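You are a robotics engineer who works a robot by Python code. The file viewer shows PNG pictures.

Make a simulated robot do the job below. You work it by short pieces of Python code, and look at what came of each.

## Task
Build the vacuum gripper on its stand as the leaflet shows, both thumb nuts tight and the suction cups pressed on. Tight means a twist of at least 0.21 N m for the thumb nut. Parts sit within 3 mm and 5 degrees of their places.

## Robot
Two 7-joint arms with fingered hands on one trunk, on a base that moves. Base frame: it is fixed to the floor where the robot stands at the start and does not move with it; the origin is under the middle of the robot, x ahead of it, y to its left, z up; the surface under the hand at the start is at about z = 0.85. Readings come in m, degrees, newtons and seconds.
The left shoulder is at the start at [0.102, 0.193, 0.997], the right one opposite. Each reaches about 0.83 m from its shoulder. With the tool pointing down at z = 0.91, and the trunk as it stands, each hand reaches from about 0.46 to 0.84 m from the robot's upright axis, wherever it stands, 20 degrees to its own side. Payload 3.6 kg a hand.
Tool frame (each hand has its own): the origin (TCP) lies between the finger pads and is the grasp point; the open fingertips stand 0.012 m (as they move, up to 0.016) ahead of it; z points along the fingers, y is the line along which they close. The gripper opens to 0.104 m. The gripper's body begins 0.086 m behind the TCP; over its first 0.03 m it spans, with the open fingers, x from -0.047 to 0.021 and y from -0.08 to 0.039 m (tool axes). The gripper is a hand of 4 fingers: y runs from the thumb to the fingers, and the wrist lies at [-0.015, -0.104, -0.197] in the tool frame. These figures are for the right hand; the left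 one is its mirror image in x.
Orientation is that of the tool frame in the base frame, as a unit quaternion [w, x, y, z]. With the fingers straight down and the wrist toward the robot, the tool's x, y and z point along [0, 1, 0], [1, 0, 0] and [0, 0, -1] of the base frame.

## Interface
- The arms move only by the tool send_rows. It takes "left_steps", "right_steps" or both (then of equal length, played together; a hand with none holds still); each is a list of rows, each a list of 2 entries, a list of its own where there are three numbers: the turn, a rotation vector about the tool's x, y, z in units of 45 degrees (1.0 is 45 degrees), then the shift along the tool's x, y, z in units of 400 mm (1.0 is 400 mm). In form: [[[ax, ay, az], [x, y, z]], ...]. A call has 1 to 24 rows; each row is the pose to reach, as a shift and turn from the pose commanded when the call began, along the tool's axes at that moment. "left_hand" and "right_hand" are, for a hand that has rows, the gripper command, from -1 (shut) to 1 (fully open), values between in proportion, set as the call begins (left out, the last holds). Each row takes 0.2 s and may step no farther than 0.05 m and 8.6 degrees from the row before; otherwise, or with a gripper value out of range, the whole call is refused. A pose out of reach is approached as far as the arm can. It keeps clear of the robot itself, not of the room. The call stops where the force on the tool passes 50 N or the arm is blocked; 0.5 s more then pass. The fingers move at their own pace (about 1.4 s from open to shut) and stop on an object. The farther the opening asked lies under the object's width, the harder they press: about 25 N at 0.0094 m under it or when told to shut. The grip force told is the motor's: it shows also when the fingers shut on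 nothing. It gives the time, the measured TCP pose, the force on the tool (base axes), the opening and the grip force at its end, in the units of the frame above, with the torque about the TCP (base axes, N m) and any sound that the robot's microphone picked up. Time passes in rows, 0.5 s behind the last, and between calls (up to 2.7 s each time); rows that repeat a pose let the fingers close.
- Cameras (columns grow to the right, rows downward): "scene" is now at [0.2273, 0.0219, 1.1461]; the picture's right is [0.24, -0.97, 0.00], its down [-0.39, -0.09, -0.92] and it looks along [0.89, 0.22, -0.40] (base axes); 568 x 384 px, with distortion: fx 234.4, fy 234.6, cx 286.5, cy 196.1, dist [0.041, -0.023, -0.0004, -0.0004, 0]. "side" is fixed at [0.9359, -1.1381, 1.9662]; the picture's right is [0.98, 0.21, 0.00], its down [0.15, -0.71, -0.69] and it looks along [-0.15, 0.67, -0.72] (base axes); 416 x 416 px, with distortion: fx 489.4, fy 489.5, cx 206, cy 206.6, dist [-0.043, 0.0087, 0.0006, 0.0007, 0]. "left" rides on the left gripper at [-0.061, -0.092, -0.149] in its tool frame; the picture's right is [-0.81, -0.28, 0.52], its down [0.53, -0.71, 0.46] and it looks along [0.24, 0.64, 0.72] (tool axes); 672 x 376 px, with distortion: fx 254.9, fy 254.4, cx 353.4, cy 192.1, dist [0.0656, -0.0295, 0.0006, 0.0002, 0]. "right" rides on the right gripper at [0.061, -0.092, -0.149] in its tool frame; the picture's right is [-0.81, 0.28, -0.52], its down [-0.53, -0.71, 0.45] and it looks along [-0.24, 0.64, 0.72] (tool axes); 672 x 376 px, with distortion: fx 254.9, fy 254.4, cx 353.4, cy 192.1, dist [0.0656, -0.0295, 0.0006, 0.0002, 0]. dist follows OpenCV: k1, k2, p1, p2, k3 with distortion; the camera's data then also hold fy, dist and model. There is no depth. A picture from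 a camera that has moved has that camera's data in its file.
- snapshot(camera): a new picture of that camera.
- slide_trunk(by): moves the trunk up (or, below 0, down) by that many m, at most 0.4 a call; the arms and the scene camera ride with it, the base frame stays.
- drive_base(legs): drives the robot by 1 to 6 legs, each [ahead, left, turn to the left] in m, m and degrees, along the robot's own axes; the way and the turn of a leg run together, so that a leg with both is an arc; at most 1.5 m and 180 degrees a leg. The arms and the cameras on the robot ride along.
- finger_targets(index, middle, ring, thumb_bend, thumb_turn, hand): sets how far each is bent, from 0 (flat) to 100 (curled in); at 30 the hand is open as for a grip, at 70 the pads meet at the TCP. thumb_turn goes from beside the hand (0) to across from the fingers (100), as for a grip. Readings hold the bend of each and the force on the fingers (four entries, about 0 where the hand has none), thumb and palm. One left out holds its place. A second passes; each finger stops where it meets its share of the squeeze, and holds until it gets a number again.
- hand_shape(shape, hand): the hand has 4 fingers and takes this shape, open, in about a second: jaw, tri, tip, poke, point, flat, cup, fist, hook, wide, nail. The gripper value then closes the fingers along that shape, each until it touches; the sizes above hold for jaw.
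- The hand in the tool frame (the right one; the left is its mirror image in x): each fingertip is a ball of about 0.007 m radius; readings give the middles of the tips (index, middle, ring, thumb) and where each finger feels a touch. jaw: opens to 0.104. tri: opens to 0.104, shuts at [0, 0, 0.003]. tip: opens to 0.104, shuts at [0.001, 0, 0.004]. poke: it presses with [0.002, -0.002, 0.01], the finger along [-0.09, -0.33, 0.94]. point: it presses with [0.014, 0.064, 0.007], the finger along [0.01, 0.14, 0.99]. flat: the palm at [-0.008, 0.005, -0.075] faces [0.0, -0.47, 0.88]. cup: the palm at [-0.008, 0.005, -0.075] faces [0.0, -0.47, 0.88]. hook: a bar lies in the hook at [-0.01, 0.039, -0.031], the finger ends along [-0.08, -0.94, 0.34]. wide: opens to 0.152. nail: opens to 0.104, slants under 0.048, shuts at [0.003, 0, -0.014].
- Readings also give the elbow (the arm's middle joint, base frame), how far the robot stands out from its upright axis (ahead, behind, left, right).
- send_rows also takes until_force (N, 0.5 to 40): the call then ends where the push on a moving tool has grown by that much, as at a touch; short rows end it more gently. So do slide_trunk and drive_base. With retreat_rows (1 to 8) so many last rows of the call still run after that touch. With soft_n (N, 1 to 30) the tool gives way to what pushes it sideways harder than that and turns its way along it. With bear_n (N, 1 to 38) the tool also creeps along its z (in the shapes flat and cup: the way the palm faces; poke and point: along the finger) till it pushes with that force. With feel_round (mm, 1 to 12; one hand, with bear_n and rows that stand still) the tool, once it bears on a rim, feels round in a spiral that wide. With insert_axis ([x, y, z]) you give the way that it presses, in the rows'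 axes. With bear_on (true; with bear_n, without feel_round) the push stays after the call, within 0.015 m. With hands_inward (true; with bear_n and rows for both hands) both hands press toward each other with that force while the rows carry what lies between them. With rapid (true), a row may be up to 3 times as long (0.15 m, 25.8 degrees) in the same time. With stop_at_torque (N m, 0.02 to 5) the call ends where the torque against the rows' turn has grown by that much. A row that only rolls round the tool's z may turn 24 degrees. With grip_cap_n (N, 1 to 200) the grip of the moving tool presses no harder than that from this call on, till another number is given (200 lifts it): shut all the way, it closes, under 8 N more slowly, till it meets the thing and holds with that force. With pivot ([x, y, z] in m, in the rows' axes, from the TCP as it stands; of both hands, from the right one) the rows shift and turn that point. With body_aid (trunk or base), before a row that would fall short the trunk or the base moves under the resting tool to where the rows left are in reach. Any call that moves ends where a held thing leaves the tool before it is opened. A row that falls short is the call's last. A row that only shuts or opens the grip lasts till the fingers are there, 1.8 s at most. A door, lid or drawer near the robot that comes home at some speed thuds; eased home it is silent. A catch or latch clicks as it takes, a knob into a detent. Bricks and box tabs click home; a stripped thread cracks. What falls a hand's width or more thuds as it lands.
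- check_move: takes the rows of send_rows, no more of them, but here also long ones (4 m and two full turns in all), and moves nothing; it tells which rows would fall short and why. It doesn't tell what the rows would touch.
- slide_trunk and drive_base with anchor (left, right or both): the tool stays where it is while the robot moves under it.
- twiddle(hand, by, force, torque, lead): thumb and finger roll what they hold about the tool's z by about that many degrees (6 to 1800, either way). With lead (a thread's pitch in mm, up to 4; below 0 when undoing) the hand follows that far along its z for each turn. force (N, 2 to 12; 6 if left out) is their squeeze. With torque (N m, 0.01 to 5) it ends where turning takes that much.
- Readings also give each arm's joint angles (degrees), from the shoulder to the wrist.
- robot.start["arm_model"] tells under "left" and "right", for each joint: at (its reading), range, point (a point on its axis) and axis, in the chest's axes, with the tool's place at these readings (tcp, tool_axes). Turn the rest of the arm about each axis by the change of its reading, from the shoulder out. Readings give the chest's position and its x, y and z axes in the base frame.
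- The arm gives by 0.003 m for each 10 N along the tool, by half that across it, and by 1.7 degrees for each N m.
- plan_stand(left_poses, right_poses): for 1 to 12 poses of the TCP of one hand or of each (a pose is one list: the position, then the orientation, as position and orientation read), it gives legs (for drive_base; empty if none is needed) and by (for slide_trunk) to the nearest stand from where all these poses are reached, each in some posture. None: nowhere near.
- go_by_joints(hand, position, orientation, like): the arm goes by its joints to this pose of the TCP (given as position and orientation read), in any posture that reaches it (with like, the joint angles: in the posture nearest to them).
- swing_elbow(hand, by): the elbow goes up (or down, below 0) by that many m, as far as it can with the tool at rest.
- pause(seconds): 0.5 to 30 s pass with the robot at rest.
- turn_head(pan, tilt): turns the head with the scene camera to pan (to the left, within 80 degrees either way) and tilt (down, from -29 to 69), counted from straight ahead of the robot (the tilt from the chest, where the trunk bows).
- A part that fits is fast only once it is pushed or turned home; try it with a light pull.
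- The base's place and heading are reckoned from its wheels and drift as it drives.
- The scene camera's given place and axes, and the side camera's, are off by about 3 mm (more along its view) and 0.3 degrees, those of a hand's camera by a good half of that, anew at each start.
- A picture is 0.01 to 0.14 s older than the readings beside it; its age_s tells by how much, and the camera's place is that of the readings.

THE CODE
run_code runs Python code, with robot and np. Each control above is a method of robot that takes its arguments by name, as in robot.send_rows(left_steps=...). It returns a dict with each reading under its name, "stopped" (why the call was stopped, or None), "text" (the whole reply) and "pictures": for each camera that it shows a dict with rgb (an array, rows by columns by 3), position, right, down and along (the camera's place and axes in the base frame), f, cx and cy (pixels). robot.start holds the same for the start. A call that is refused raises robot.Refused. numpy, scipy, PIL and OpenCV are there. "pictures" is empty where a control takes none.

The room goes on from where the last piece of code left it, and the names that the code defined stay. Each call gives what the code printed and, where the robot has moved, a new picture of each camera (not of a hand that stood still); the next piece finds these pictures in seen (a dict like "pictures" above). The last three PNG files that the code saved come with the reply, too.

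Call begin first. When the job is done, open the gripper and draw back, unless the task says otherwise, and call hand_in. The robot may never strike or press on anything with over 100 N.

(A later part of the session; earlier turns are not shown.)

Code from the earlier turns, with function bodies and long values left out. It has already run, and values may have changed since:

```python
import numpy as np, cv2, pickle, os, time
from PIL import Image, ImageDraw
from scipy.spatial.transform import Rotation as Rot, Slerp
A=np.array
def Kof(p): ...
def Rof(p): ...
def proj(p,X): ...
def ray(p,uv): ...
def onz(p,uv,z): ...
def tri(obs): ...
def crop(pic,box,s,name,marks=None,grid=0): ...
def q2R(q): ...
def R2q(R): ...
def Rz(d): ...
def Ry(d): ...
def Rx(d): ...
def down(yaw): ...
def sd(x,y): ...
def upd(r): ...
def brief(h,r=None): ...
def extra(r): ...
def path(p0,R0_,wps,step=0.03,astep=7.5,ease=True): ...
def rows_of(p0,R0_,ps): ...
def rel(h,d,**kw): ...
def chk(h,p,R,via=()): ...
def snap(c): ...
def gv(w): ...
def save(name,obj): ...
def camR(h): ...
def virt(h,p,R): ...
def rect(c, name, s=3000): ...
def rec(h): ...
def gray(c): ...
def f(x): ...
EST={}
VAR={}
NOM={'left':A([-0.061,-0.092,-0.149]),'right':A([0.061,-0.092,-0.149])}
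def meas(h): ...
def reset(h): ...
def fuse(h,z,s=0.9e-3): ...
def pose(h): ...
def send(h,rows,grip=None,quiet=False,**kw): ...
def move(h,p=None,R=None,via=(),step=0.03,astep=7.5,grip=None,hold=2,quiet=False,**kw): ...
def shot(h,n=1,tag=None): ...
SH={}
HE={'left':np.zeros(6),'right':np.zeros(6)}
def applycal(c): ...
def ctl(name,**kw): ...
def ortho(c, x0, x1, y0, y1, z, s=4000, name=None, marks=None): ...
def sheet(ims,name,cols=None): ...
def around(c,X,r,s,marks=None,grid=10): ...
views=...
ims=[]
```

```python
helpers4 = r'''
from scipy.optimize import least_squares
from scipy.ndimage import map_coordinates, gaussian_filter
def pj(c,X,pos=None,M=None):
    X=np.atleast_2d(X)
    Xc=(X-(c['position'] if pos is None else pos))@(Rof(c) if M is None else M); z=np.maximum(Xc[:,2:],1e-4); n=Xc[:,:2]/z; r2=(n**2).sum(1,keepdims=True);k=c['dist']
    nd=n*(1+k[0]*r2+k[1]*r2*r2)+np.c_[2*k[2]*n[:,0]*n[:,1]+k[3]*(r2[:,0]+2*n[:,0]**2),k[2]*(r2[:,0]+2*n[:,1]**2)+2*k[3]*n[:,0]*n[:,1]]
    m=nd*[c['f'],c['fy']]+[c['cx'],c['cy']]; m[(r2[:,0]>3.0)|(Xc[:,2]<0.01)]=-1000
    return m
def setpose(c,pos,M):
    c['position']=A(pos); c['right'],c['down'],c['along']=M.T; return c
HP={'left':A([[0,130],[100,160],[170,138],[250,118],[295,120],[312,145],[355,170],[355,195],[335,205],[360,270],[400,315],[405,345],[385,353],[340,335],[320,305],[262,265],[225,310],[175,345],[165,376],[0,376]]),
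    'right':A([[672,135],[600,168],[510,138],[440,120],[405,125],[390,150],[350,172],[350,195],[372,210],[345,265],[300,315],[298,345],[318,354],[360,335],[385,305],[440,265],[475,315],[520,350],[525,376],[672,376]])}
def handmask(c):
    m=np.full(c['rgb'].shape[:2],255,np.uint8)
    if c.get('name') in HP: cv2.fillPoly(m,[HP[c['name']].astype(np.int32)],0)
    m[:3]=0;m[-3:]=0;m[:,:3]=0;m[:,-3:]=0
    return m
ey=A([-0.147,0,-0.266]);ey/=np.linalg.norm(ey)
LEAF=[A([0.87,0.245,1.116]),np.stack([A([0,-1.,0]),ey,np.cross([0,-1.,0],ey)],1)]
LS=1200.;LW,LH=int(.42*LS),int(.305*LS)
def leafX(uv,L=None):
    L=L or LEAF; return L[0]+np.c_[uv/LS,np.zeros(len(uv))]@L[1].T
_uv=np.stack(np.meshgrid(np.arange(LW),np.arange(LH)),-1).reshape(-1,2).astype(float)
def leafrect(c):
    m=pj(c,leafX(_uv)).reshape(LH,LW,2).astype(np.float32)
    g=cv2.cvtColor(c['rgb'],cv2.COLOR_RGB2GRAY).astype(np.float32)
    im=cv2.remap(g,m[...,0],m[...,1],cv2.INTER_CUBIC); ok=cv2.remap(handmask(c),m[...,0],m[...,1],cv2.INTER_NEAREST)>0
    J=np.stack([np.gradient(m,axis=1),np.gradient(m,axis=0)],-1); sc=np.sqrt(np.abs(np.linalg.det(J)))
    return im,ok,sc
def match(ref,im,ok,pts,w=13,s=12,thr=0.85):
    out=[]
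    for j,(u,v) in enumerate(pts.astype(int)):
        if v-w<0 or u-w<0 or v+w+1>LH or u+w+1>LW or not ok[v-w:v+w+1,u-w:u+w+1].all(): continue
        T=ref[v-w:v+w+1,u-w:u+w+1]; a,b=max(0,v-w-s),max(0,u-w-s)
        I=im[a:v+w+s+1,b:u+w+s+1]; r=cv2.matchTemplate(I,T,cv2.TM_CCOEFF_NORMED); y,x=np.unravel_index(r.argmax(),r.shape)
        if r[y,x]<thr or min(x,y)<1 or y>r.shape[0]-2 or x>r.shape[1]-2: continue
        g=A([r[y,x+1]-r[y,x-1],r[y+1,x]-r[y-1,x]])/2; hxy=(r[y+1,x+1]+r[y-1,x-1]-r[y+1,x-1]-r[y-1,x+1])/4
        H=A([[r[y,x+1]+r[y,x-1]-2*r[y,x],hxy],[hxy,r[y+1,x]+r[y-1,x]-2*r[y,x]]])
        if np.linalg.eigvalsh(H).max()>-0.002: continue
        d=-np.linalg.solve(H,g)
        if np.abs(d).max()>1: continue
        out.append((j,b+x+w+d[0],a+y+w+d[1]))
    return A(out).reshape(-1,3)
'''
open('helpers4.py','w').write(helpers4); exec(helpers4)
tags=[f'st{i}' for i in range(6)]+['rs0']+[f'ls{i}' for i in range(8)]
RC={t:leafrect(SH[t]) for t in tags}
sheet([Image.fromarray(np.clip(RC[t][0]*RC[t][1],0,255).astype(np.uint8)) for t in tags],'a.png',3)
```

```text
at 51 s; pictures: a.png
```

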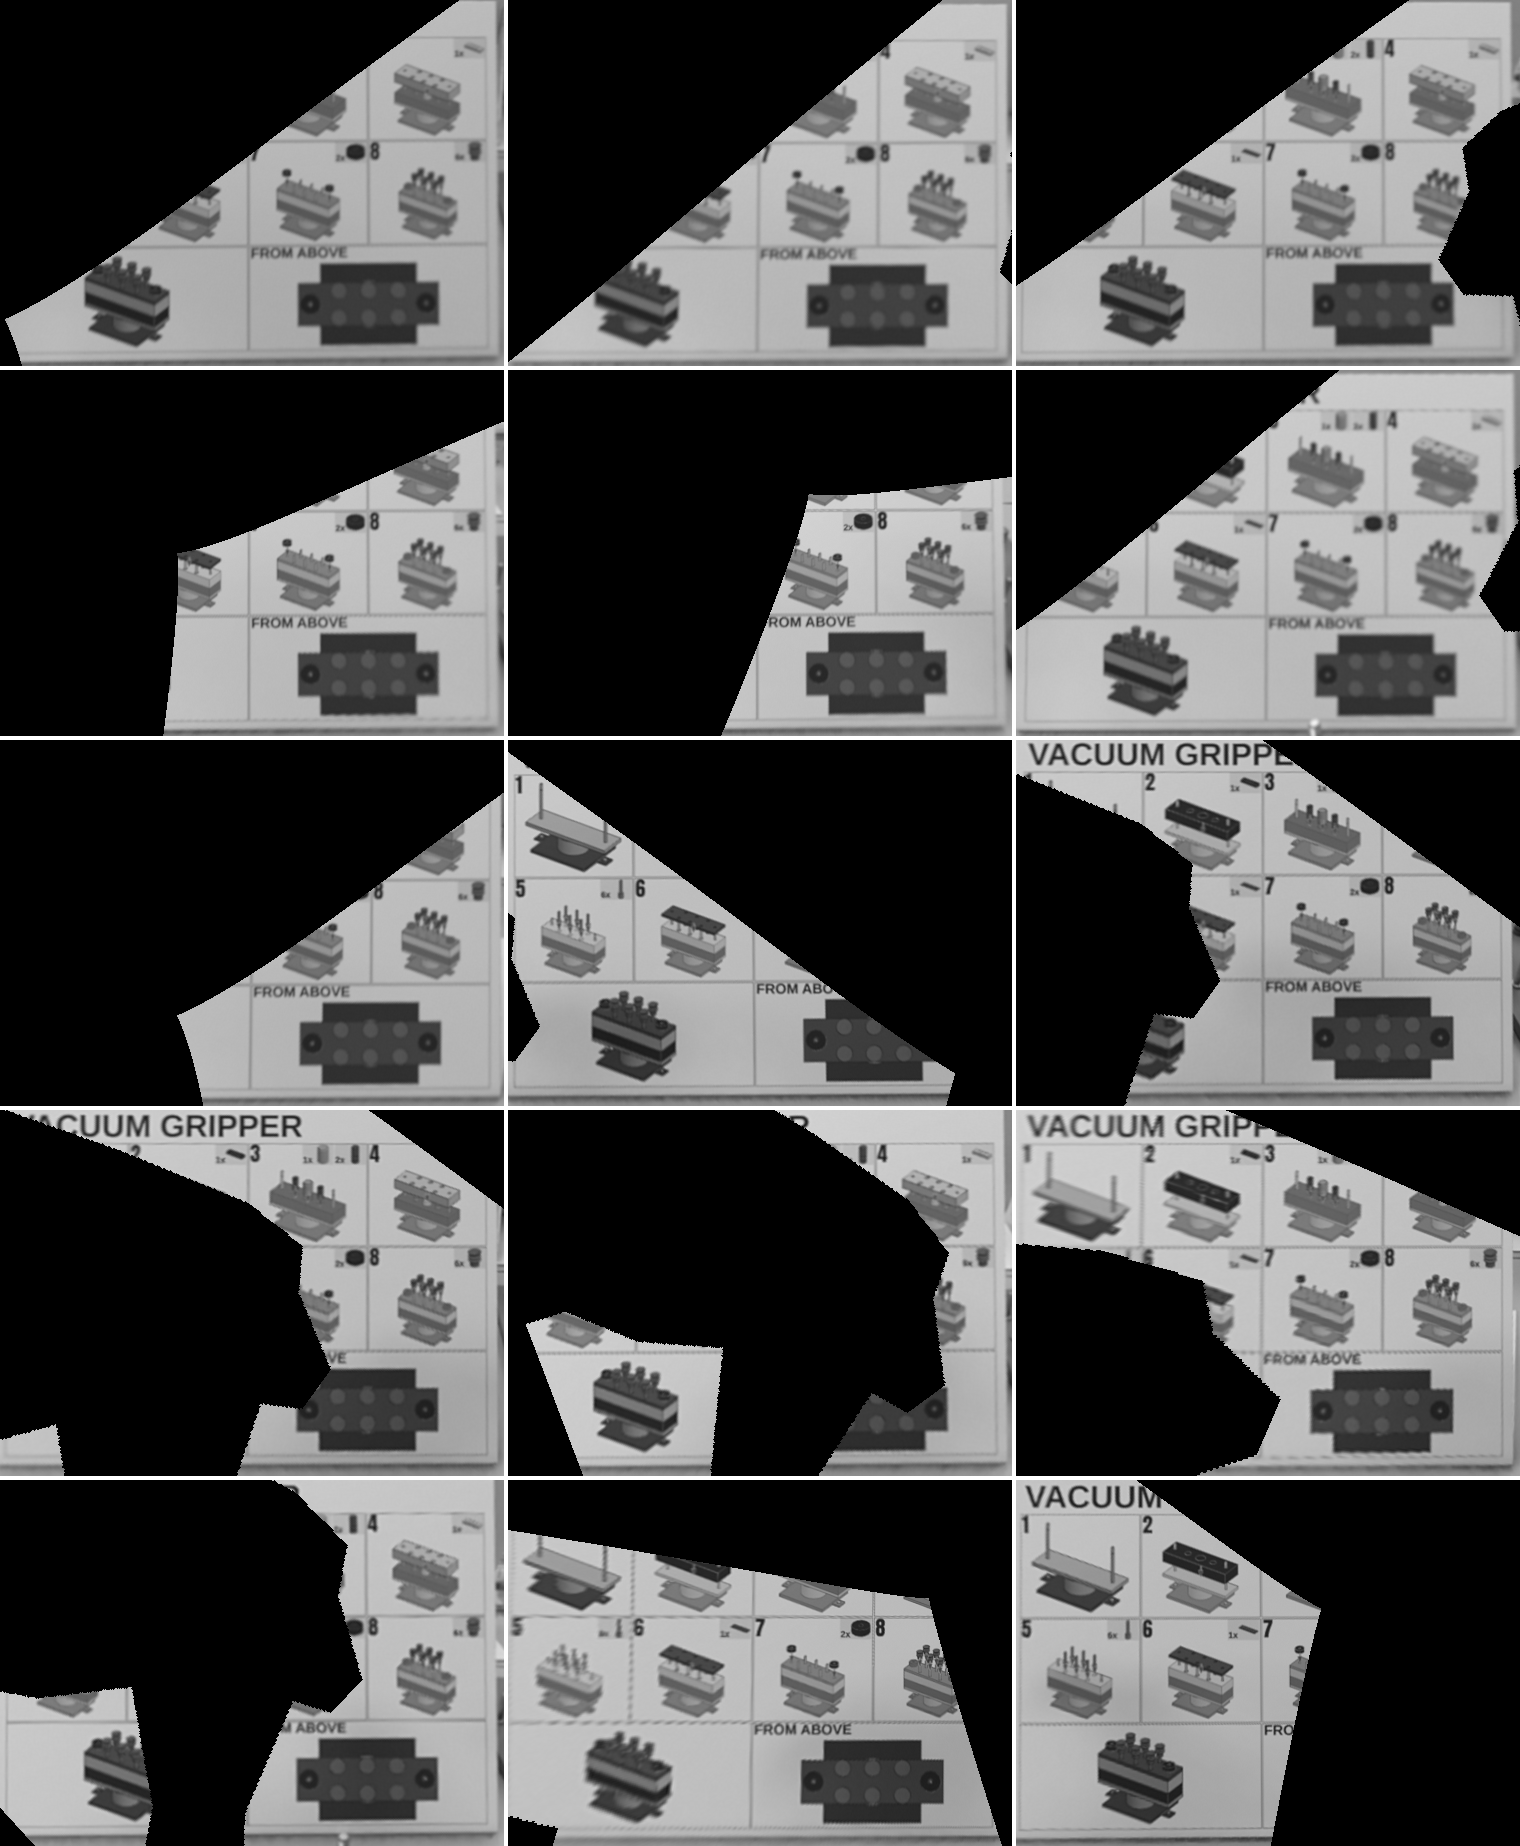

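```python
from scipy.sparse import lil_matrix
def mosaic(RC):
    num=np.zeros((LH,LW));den=np.zeros((LH,LW))
    for t,(im,ok,sc) in RC.items():
        w=cv2.GaussianBlur(cv2.erode(ok.astype(np.uint8),np.ones((9,9))).astype(np.float32),(0,0),2)*ok*sc**2
        g=np.percentile(im[ok],80); num+=w*im/g*200; den+=w
    return (num/np.maximum(den,1e-9)).astype(np.float32)
def BA(tags,obs,pts):
    n=len(tags);m=len(pts);L0=[LEAF[0].copy(),LEAF[1].copy()]
    def cam(x,i):
        c=SH[tags[i]];h=c['name'];he=x[6:12] if h=='left' else x[12:18]; d=x[18+6*i:24+6*i]; p,R=c['tcp']
        return p+d[:3]+R@(NOM[h]+he[:3]), Rot.from_rotvec(d[3:]).as_matrix()@c['rawR']@Rot.from_rotvec(he[3:]).as_matrix()
    def LL(x): return [L0[0]+L0[1][:,2]*x[0], L0[1]@Rot.from_rotvec([x[1],x[2],0]).as_matrix()]
    def f(x):
        uv=pts+x[18+6*n:].reshape(-1,2)*LS; X=leafX(uv,LL(x)); res=[]
        for i,t in enumerate(tags):
            pos,M=cam(x,i); j,o=obs[t]; res.append(((pj(SH[t],X[j],pos,M)-o)/0.15).ravel())
        res=np.concatenate(res); res=np.sign(res)*np.sqrt(2*(np.sqrt(1+res**2)-1))
        d=x[18:18+6*n].reshape(n,6)
        return np.r_[res,(d[:,:3]/0.0006).ravel(),(d[:,3:]/np.radians(0.06)).ravel(),x[3:6],x[6:9]/.0015,x[9:12]/.003,x[12:15]/.0015,x[15:18]/.003,x[18+6*n:]/0.01]
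    x=np.zeros(18+6*n+2*m)
    for it in range(12):
        r=f(x);J=np.stack([(f(x+1e-7*e)-r)/1e-7 for e in np.eye(len(x))],1)
        dx=np.linalg.lstsq(J,-r,rcond=None)[0];x+=dx
    C=np.linalg.inv(J.T@J)
    print('rms',np.sqrt(np.mean(f(x)**2)),'HE L',1000*x[6:9],np.degrees(x[9:12]),'R',1000*x[12:15],np.degrees(x[15:18]),'sd',1000*np.sqrt(np.diag(C))[6:18])
    print('view dp rms',1000*x[18:18+6*n].reshape(n,6)[:,:3].std(0),np.degrees(x[18:18+6*n].reshape(n,6)[:,3:].std(0)))
    HE['left']=x[6:12].copy();HE['right']=x[12:18].copy(); LEAF[:]=LL(x)
    for i,t in enumerate(tags): setpose(SH[t],*cam(x,i))
    return x
for it in range(3):
    RC={t:leafrect(SH[t]) for t in tags}; REF=mosaic(RC)
    mk=np.zeros((LH,LW),np.uint8);mk[15:340,15:480]=255
    PTS=np.round(cv2.goodFeaturesToTrack(cv2.GaussianBlur(REF,(0,0),1.2),130,0.02,14,mask=mk,blockSize=9).reshape(-1,2)).astype(float)
    obs={}
    for t in tags:
        o=match(REF,RC[t][0],RC[t][1],PTS,s=8); obs[t]=(o[:,0].astype(int),pj(SH[t],leafX(o[:,1:])))
    print(len(PTS),[len(obs[t][0]) for t in tags])
    x=BA(tags,obs,PTS)
RC={t:leafrect(SH[t]) for t in tags}; REF=mosaic(RC)
Image.fromarray(np.clip(REF,0,255).astype(np.uint8)).resize((LW*2,LH*2),Image.BICUBIC).save('a.png')
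print(LEAF); print((x[18:18+6*len(tags)].reshape(-1,6)*[1e3,1e3,1e3,57.3,57.3,57.3]).round(2))
```

```text
130 [52, 55, 63, 43, 31, 83, 29, 45, 68, 50, 20, 84, 41, 80, 60]
rms 0.5210433431213519 HE L [-1.5335 -1.287   1.2   ] [-0.1568  0.0883  0.0091] R [-0.0011 -0.7729 -2.4296] [-0.0212  0.031   0.0155] sd [0.4124 0.4293 0.6936 0.9253 0.9492 1.052  0.4511 0.4598 0.7076 1.0357 0.9861 1.0811]
view dp rms [0.3607 0.2973 0.4082] [0.0632 0.0386 0.0758]
130 [56, 55, 64, 46, 32, 83, 29, 44, 72, 53, 21, 87, 39, 80, 59]
rms 0.36534674390649113 HE L [-1.6698 -1.2708  1.5305] [-0.1731  0.1098  0.0534] R [-0.2791 -0.74   -1.8437] [-0.0297  0.0058  0.0489] sd [0.4103 0.4259 0.6951 0.9105 0.9435 1.0482 0.4467 0.4565 0.7087 1.0341 0.9706 1.0735]
view dp rms [0.3316 0.2938 0.3994] [0.0641 0.0371 0.0717]
130 [56, 55, 63, 45, 31, 83, 29, 46, 70, 50, 21, 85, 39, 82, 61]
rms 0.38445274755785525 HE L [-1.6174 -1.1826  1.6692] [-0.1816  0.1334  0.0663] R [-0.3191 -0.6447 -1.6775] [-0.0486 -0.0064  0.0515] sd [0.4132 0.4284 0.6964 0.916  0.9567 1.0538 0.4484 0.4589 0.7099 1.0391 0.9814 1.0776]
view dp rms [0.3336 0.2781 0.3985] [0.0657 0.0371 0.0697]
[array([0.8732, 0.245 , 1.1142]), array([[ 0.0055, -0.4996,  0.8663],
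       [-1.    , -0.0001,  0.0063],
       [-0.0031, -0.8663, -0.4995]])]
[[ 0.41 -0.2  -0.46  0.14  0.08 -0.17]
 [-0.35  0.11  0.86 -0.01 -0.07  0.05]
 [ 0.42 -0.27 -0.39 -0.05  0.   -0.03]
 [-0.17 -0.29 -0.05  0.03 -0.02 -0.01]
 [-0.31  0.19  0.12 -0.06  0.05 -0.03]
 [-0.15  0.57  0.48 -0.03 -0.01  0.12]
 [-0.29  0.14 -0.28 -0.02  0.03  0.06]
 [-0.23  0.15  0.41  0.04 -0.02  0.01]
 [-0.26  0.28 -0.75 -0.04  0.05  0.05]
 [ 0.02  0.22  0.31 -0.07 -0.02  0.05]
 [ 0.44  0.24  0.01  0.03 -0.04 -0.05]
 [ 0.55 -0.36 -0.19  0.06 -0.02  0.01]
 [-0.36 -0.17  0.06  0.05 -0.01 -0.05]
 [-0.12 -0.43 -0.23 -0.14 -0.    0.08]
 [ 0.45 -0.15  0.2   0.06 -0.02 -0.08]]
at 51 s; pictures: a.png
```

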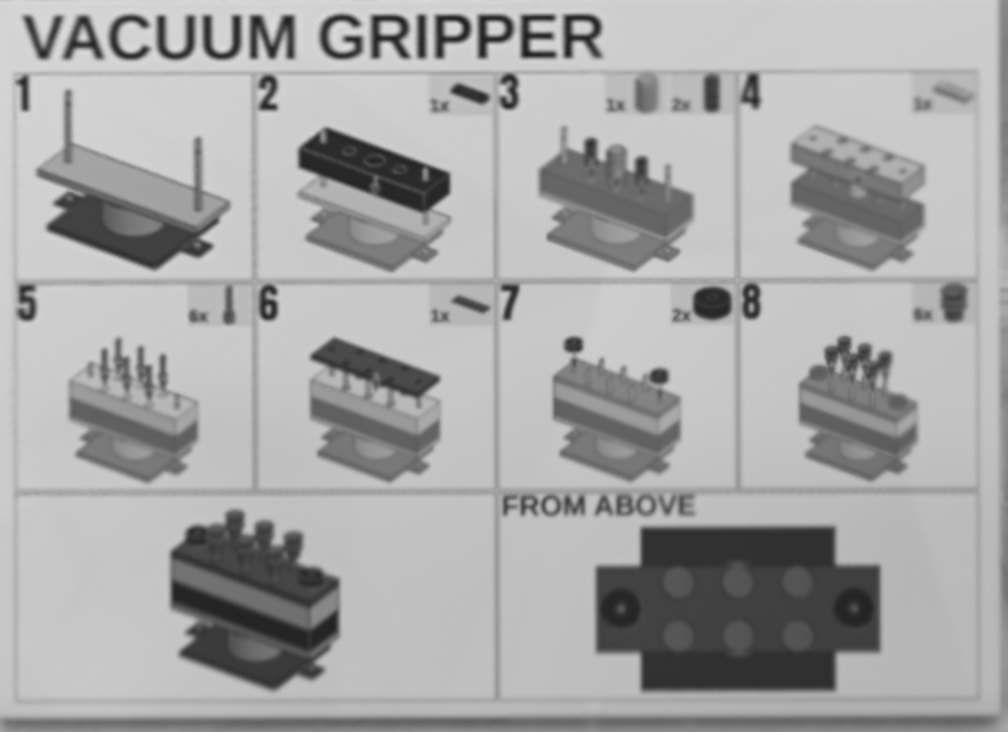

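```python
helpers5 = r'''
def loc(c,sp=0.0007,sr=0.08,verbose=True,s=8,use=True):
    pos0,M0=c['position'].copy(),Rof(c)
    x=np.zeros(6);n=0
    for it in range(2):
        im,ok,sc=leafrect(c); o=match(REF,im,ok,PTS,s=s if it==0 else 4,thr=0.88); n=len(o)
        if n<6:
            if verbose: print('loc: only',n); 
            setpose(c,pos0,M0); return c
        X=leafX(PTS[o[:,0].astype(int)]); uv=pj(c,leafX(o[:,1:]))
        def f(x): return np.r_[((pj(c,X,pos0+x[:3],Rot.from_rotvec(x[3:]).as_matrix()@M0)-uv)/0.12).ravel(),x[:3]/sp,x[3:]/np.radians(sr)]
        def rho(z):
            out=np.stack([2*(np.sqrt(1+z)-1),(1+z)**-.5,-.5*(1+z)**-1.5]); out[0,-6:]=z[-6:];out[1,-6:]=1;out[2,-6:]=0; return out
        sol=least_squares(f,x,loss=rho,x_scale=1e-3); x=sol.x
        setpose(c,pos0+x[:3],Rot.from_rotvec(x[3:]).as_matrix()@M0)
    sd=np.sqrt(np.diag(np.linalg.inv(sol.jac.T@sol.jac)))
    c['loc']=x; c['locsd']=sd
    if verbose: print('loc',c.get('name'),n,'dp',(1000*x[:3]).round(2),'dr',np.degrees(x[3:]).round(2),'res',(0.12*np.median(np.abs(sol.fun[:-6]))).round(3),'sd',(1000*sd[:3]).round(2))
    return c
def tcp_of(c):
    h=c['name']; R=Rof(c)@(CM[h]@Rot.from_rotvec(HE[h][3:]).as_matrix()).T
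    return c['position']-R@(NOM[h]+HE[h][:3]),R
def look(h,tag=None,n=2,sync=True,**kw):
    c=shot(h,n,tag); loc(c,**kw)
    if sync and h in NOM and 'loc' in c and c['locsd'][:3].max()<0.00045:
        EST[h]=tcp_of(c)[0]; VAR[h]=0.25e-3**2
    return c
def seg(a,b,n=20,m=0.04):
    a,b=A(a,float),A(b,float); t=np.linspace(m,1-m,n)[:,None]; return a+(b-a)*t,np.tile((b-a)/np.linalg.norm(b-a),(n,1))
def circ(cen,r,n=24,R=np.eye(3),a0=0,a1=360):
    t=np.radians(np.linspace(a0,a1,n,endpoint=False)); return A(cen)+r*np.c_[np.cos(t),np.sin(t),0*t]@R.T,np.c_[-np.sin(t),np.cos(t),0*t]@R.T
def rectE(cen,R,L,W,n=24):
    P4=[A(cen)+R@A([sx*L/2,sy*W/2,0]) for sx,sy in((1,1),(-1,1),(-1,-1),(1,-1))]
    return [seg(P4[i],P4[(i+1)%4],n if i%2==0 else max(6,n//2)) for i in range(4)]
def cylE(c,a,b,r,n=10):
    a,b=A(a,float),A(b,float);ax=(b-a)/np.linalg.norm(b-a); v=c['position']-(a+b)/2; v-=ax*(v@ax); d=np.linalg.norm(v); v/=d; s=np.cross(ax,v)
    k=r/d; return [seg(a+r*(sg*s*np.sqrt(1-k*k)+v*k),b+r*(sg*s*np.sqrt(1-k*k)+v*k),n,0) for sg in(1,-1)]
def cat(E): return np.concatenate([e[0] for e in E]),np.concatenate([e[1] for e in E])
def findedges(c,X,T,s,minG=4,mask=True):
    uv=pj(c,X); t=pj(c,X+1e-4*T)-uv; t/=np.maximum(np.linalg.norm(t,axis=1,keepdims=True),1e-12); nrm=np.c_[-t[:,1],t[:,0]]
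    if '_f' not in c: c['_f']=gaussian_filter(c['rgb'].astype(float),(0.5,0.5,0))
    ds=np.arange(-s-0.5,s+0.51,0.25); pr=0
    for off in(-0.7,0,0.7):
        Q=uv[:,None]+nrm[:,None]*ds[None,:,None]+t[:,None]*off
        pr=pr+np.stack([map_coordinates(c['_f'][...,k],[Q[...,1],Q[...,0]],order=1,mode='nearest') for k in range(3)],-1)/3
    g=np.linalg.norm(pr[:,4:]-pr[:,:-4],axis=-1)/np.sqrt(3); g=gaussian_filter(g,(0,1.5),mode='nearest'); dd=ds[2:-2]
    i=g.argmax(1); ok=(i>0)&(i<len(dd)-1); i=np.clip(i,1,len(dd)-2); a=np.arange(len(i))
    g0,g1,g2=g[a,i-1],g[a,i],g[a,i+1]; d=dd[i]+0.25*0.5*(g0-g2)/np.minimum(g0-2*g1+g2,-1e-9)
    ok&=g1>minG
    m=c['mask'] if 'mask' in c else (handmask(c) if mask else np.full(c['rgb'].shape[:2],255))
    iu=np.round(uv).astype(int); ins=(iu[:,0]>=2)&(iu[:,1]>=2)&(iu[:,0]<m.shape[1]-2)&(iu[:,1]<m.shape[0]-2); ok&=ins
    ok[ins]&=m[iu[ins,1],iu[ins,0]]>0
    return uv+nrm*d[:,None],nrm,ok,g1
def fit(model,x0,cams,ss=(5,3,2,1.5),prior=None,minG=4,mask=True,verbose=True,fs=0.25):
    x=A(x0,float); x00=x.copy()
    for s in ss:
        ob=[findedges(c,*cat(model(x,c)),s,minG,mask) for c in cams]
        def f(x):
            r=[((pj(c,cat(model(x,c))[0])-o[0])*o[1]).sum(1)[o[2]] for c,o in zip(cams,ob)]
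            if prior is not None: r.append(0.3*(x-x00)/A(prior))
            return np.concatenate(r)
        sol=least_squares(f,x,loss='cauchy',f_scale=max(fs,s/5),x_scale='jac'); x=sol.x
    sd=np.sqrt(np.diag(np.linalg.pinv(sol.jac.T@sol.jac)))*0.25
    if verbose: print('fit',x.round(5),'n',len(sol.fun),'med',np.median(np.abs(sol.fun)).round(3),'inl',(np.abs(sol.fun)<0.5).mean().round(2),'sd',sd.round(5))
    return x
def show(c,E,s=4,pad=15,box=None):
    X,_=cat(E); uv=pj(c,X); uv=uv[uv[:,0]>-500]
    if box is None: box=(max(0,uv[:,0].min()-pad),max(0,uv[:,1].min()-pad),min(c['rgb'].shape[1],uv[:,0].max()+pad),min(c['rgb'].shape[0],uv[:,1].max()+pad))
    box=[int(b) for b in box]; im=crop(c,box,s,None,grid=20); d=ImageDraw.Draw(im)
    for u,v in uv:
        x=(u+.5-box[0])*s;y=(v+.5-box[1])*s; d.rectangle([x-.6,y-.6,x+.6,y+.6],fill=(255,0,255))
    return im
'''
open('helpers5.py','w').write(helpers5); exec(helpers5)
CM={}
for h in('left','right'):
    cs_=[c for c in SH.values() if c['name']==h]
    CM[h]=Rot.from_matrix([c['tcp'][1].T@c['rawR'] for c in cs_]).mean().as_matrix()
    print(h,np.degrees(np.std([Rot.from_matrix(CM[h].T@c['tcp'][1].T@c['rawR']).as_rotvec() for c in cs_],0)))
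for t in ['rs1','rs2','rs3']: applycal(SH[t])
def plateM(x,c): return rectE([x[0],x[1],x[2]],Rz(x[3]),x[4],x[5])
cams=[SH[t] for t in ['st0','st1','st2','st3','st4','rs0','ls1','ls2','ls3','ls4','ls6']]
xp=fit(plateM,[0.6045,-0.108,0.9005,87.5,0.192,0.058],cams)
def studM(x,c): return cylE(c,[x[0],x[1],0.906],[x[0]+x[3],x[1]+x[4],0.966],x[2],14)
cams2=[SH[t] for t in ['st0','st1','st2','st3','st4','st5','rs0','ls1','ls2','ls3','ls4','ls5','ls6']]
s1=fit(studM,[0.608,-0.030,0.003,0,0],cams2,ss=(3,2,1.5,1.5))
s2=fit(studM,[0.601,-0.187,0.003,0,0],cams2,ss=(3,2,1.5,1.5))
sheet([show(SH[t],plateM(xp,0)+studM(s1,SH[t])+studM(s2,SH[t]),3) for t in ['st0','st1','ls2','ls3']],'a.png',2)
```

```text
left [0.0822 0.0968 0.1062]
right [0.0598 0.084  0.0589]
fit [ 0.6076 -0.1083  0.8968 88.1678  0.1889  0.0573] n 642 med 0.156 inl 0.92 sd [0.     0.     0.0001 0.0199 0.0001 0.    ]
fit [ 0.6102 -0.0306  0.0028 -0.     -0.0001] n 321 med 0.166 inl 0.92 sd [0.0001 0.     0.     0.0001 0.0001]
fit [ 0.6    -0.1855  0.0024 -0.0001 -0.0004] n 76 med 0.281 inl 0.82 sd [0.0002 0.0001 0.     0.0003 0.0002]
at 51 s; pictures: a.png
```

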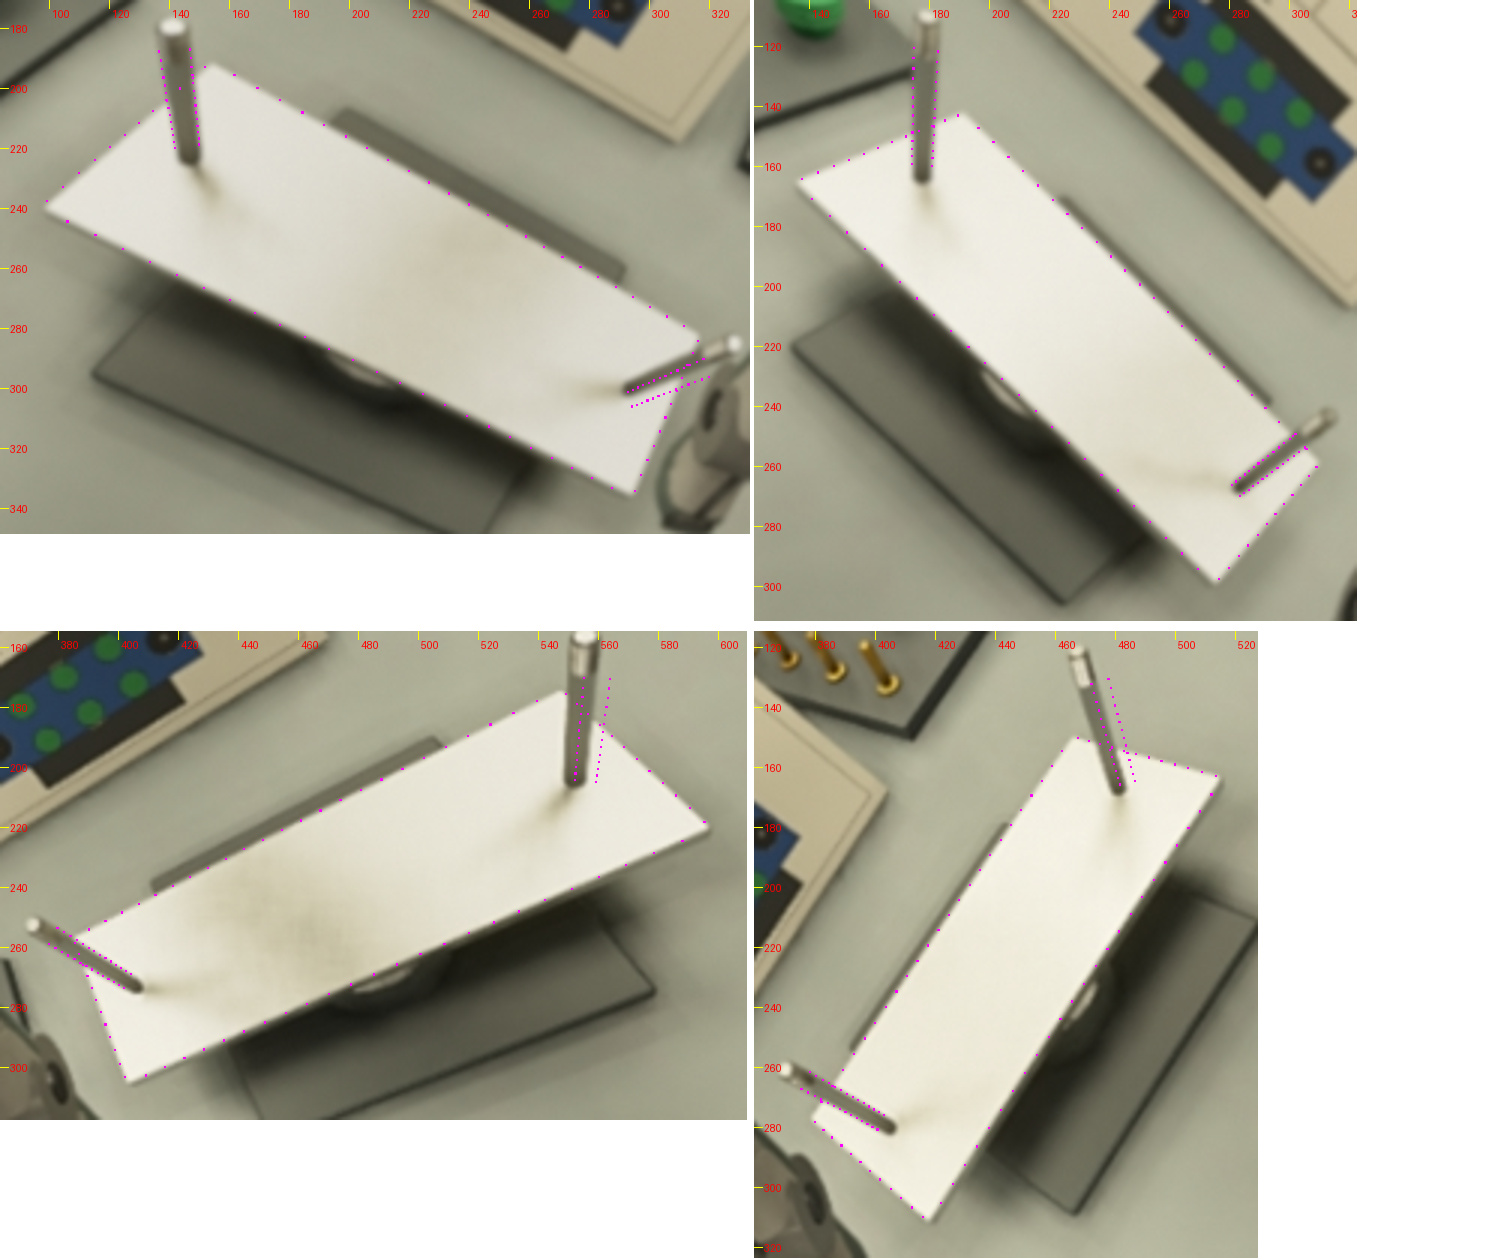

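```python
s2=fit(studM,[0.605,-0.186,0.003,0,0],cams2,ss=(2,2,1.5,1.5))
def topM(x,c): return [circ([x[0],x[1],x[2]],x[3],16)]
t1=fit(topM,[s1[0],s1[1],0.978,0.0025],[SH[t] for t in['st0','rs0','ls1','ls2','ls3','ls4','st3']],ss=(2,2,1.5,1.5))
t2=fit(topM,[s2[0],s2[1],0.978,0.0025],[SH[t] for t in['st0','rs0','ls2','ls3','ls4','st1']],ss=(2,2,1.5,1.5))
print(np.linalg.norm(s1[:2]-s2[:2]),np.degrees(np.arctan2(*(s1[:2]-s2[:2])[::-1])),(s1+s2)/2)
sheet([show(SH[t],topM(tt,0),12,pad=12) for t,tt in [('ls1',t1),('ls2',t1),('ls3',t1),('ls2',t2),('ls3',t2),('ls4',t2)]],'a.png',3)
ims=[]
for i,(p,y,t) in enumerate([([0.63,0.36,1.0],0,0),([0.60,0.36,0.98],45,0),([0.62,0.33,0.98],80,0)]):
    R=Rz(y)@Ry(t)@down(0); chk('left',p,R)
    r=move('left',p,R)
    if r['stopped']:break
    c=look('left',f'bk{i}'); ims.append(Image.fromarray(c['rgb']))
sheet(ims,'b.png',2)
```

```text
fit [ 0.6049 -0.1862  0.0027 -0.0001 -0.0001] n 227 med 0.149 inl 0.96 sd [0.0001 0.0001 0.     0.0001 0.0001]
fit [ 0.6099 -0.0307  0.9792  0.0018] n 69 med 0.129 inl 0.87 sd [0.0001 0.0001 0.0002 0.    ]
fit [ 0.6049 -0.1864  0.9798  0.0024] n 69 med 0.355 inl 0.57 sd [0.0001 0.0001 0.0002 0.    ]
0.1557322261327138 88.05052152706197 [ 0.6076 -0.1084  0.0028 -0.0001 -0.0001]
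every row is in reach
left fingertips at the last pose, as now bent (base frame): [[0.69, 0.354, 0.996], [0.691, 0.371, 0.995], [0.692, 0.388, 0.999], [0.573, 0.36, 0.997]]
l t=53.0 p=[0.6304 0.3597 0.9989] yaw=-0.2 tilt=0.3 F=[0.7, -0.7, 0.0] T=[0.01, -0.02, -0.02] w=0.1036 gf=0.1
   >> left joints allow a turn about the tool's z of: [60.0, -110.0]
loc left 19 dp [ 0.36 -0.55  0.83] dr [-0.07 -0.    0.02] res 0.041 sd [0.37 0.31 0.29]
every row is in reach
left fingertips at the last pose, as now bent (base frame): [[0.646, 0.398, 0.976], [0.635, 0.411, 0.975], [0.623, 0.423, 0.979], [0.559, 0.319, 0.977]]
l t=54.8 p=[0.5999 0.3602 0.9799] yaw=45.3 tilt=0.2 F=[0.3, 0.1, 0.4] T=[-0.01, 0.0, -0.01] w=0.1036 gf=0.0
   >> left joints allow a turn about the tool's z of: [130.0, -80.0]
loc: only 0
every row is in reach
left fingertips at the last pose, as now bent (base frame): [[0.637, 0.387, 0.976], [0.62, 0.391, 0.975], [0.604, 0.395, 0.979], [0.61, 0.272, 0.978]]
l t=56.3 p=[0.6199 0.3301 0.9797] yaw=80.0 tilt=0.5 F=[-1.0, -0.4, 0.4] T=[-0.01, 0.03, -0.01] w=0.1036 gf=0.0
   >> left joints allow a turn about the tool's z of: [160.0, -40.0]
loc: only 0
at 56 s; pictures: scene, left, side, a.png, b.png
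```

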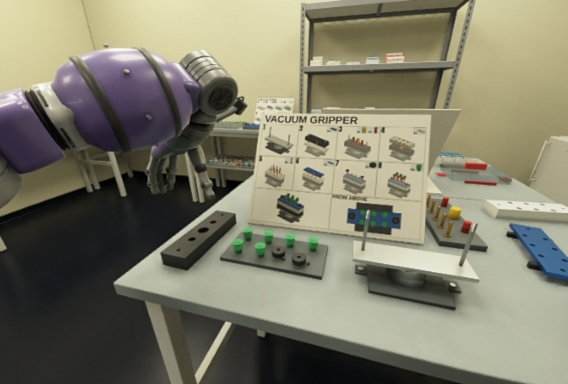

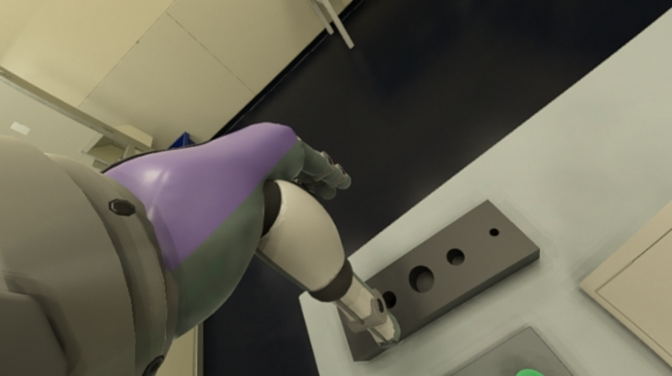

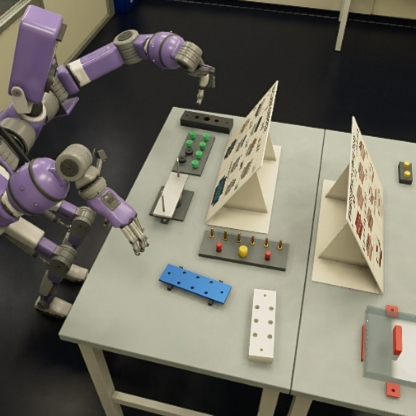

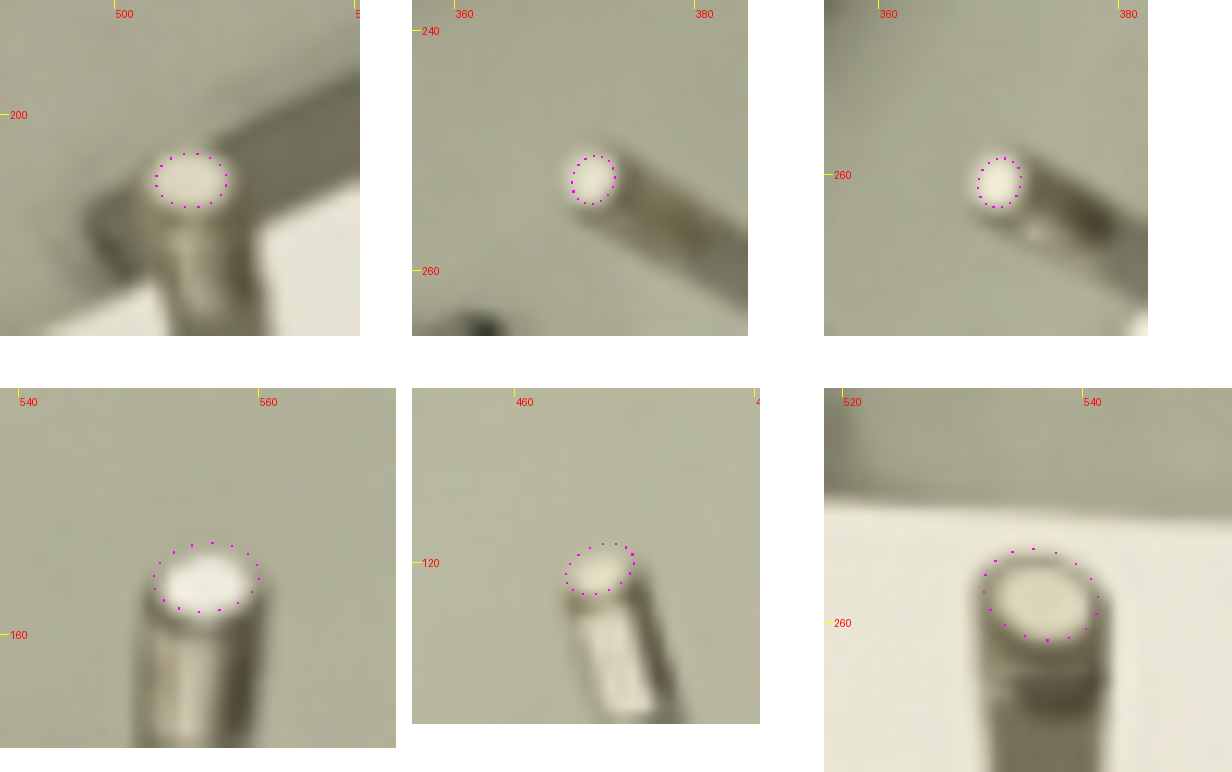

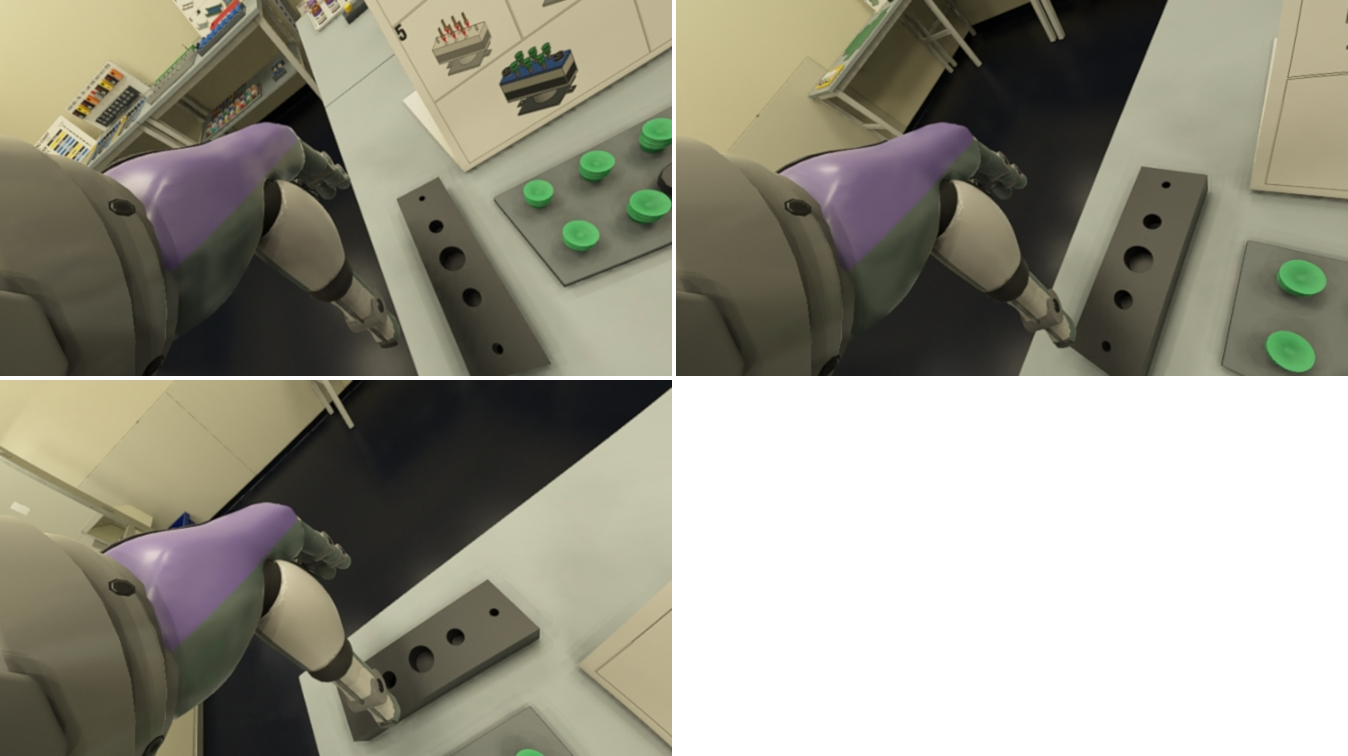

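```python
STC=A([0.6076,-0.1084]);STY=88.08;STZ=0.8968
cams=[SH[t] for t in['bk0','bk1','bk2']]
a,_=tri([(cams[0],(422,198.5)),(cams[1],(1166-676,184.5)),(cams[2],(494,612-380))]);b,_2=tri([(cams[0],(497.5,348.5)),(cams[1],(1106-676,346))]);print(a,_,b,_2)
m,_=tri([(cams[0],(436,226.5)),(cams[1],(1152-676,221.5)),(cams[2],(455.5,636.5-380))]);print(m,_,np.linalg.norm(m-(a+b)/2))
def blackM(x,c):
    cen=A(x[:3]);R=Rz(x[3]);e=R[:,0]
    return rectE(cen,R,x[4],x[5])+[circ(cen+s*x[6]*e,x[7],12) for s in(1,-1)]+[circ(cen+s*x[8]*e,x[9],16) for s in(1,-1)]+[circ(cen,x[10],24)]
cen=(a+b)/2
xb=fit(blackM,[*cen,np.degrees(np.arctan2(*(a-b)[1::-1])),0.189,0.057,0.078,0.0035,np.linalg.norm(m-cen),0.007,0.011],cams,ss=(4,3,2,1.5,1.5),minG=2)
sheet([show(c,blackM(xb,0),4) for c in cams],'a.png',2)
```

```text
[0.7057 0.308  0.8806] [array([-0.1,  0.2]), array([-0.6, -0.8]), array([0.4, 1.2])] [0.5512 0.3201 0.8829] [array([0.7, 0.3]), array([-0.3, -0.7])]
[0.6663 0.3114 0.8797] [array([-0.1,  0.4]), array([-0.5, -1.1]), array([0.2, 1.1])] 0.03799224428927647
fit [ 0.6286  0.3141  0.8821 -4.6173  0.1883  0.0575  0.0775  0.0032  0.0378  0.0075  0.0121] n 333 med 0.255 inl 0.62 sd [0.     0.     0.0001 0.0348 0.0001 0.0001 0.0001 0.0001 0.0001 0.0001 0.0001]
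at 56 s; pictures: a.png
```

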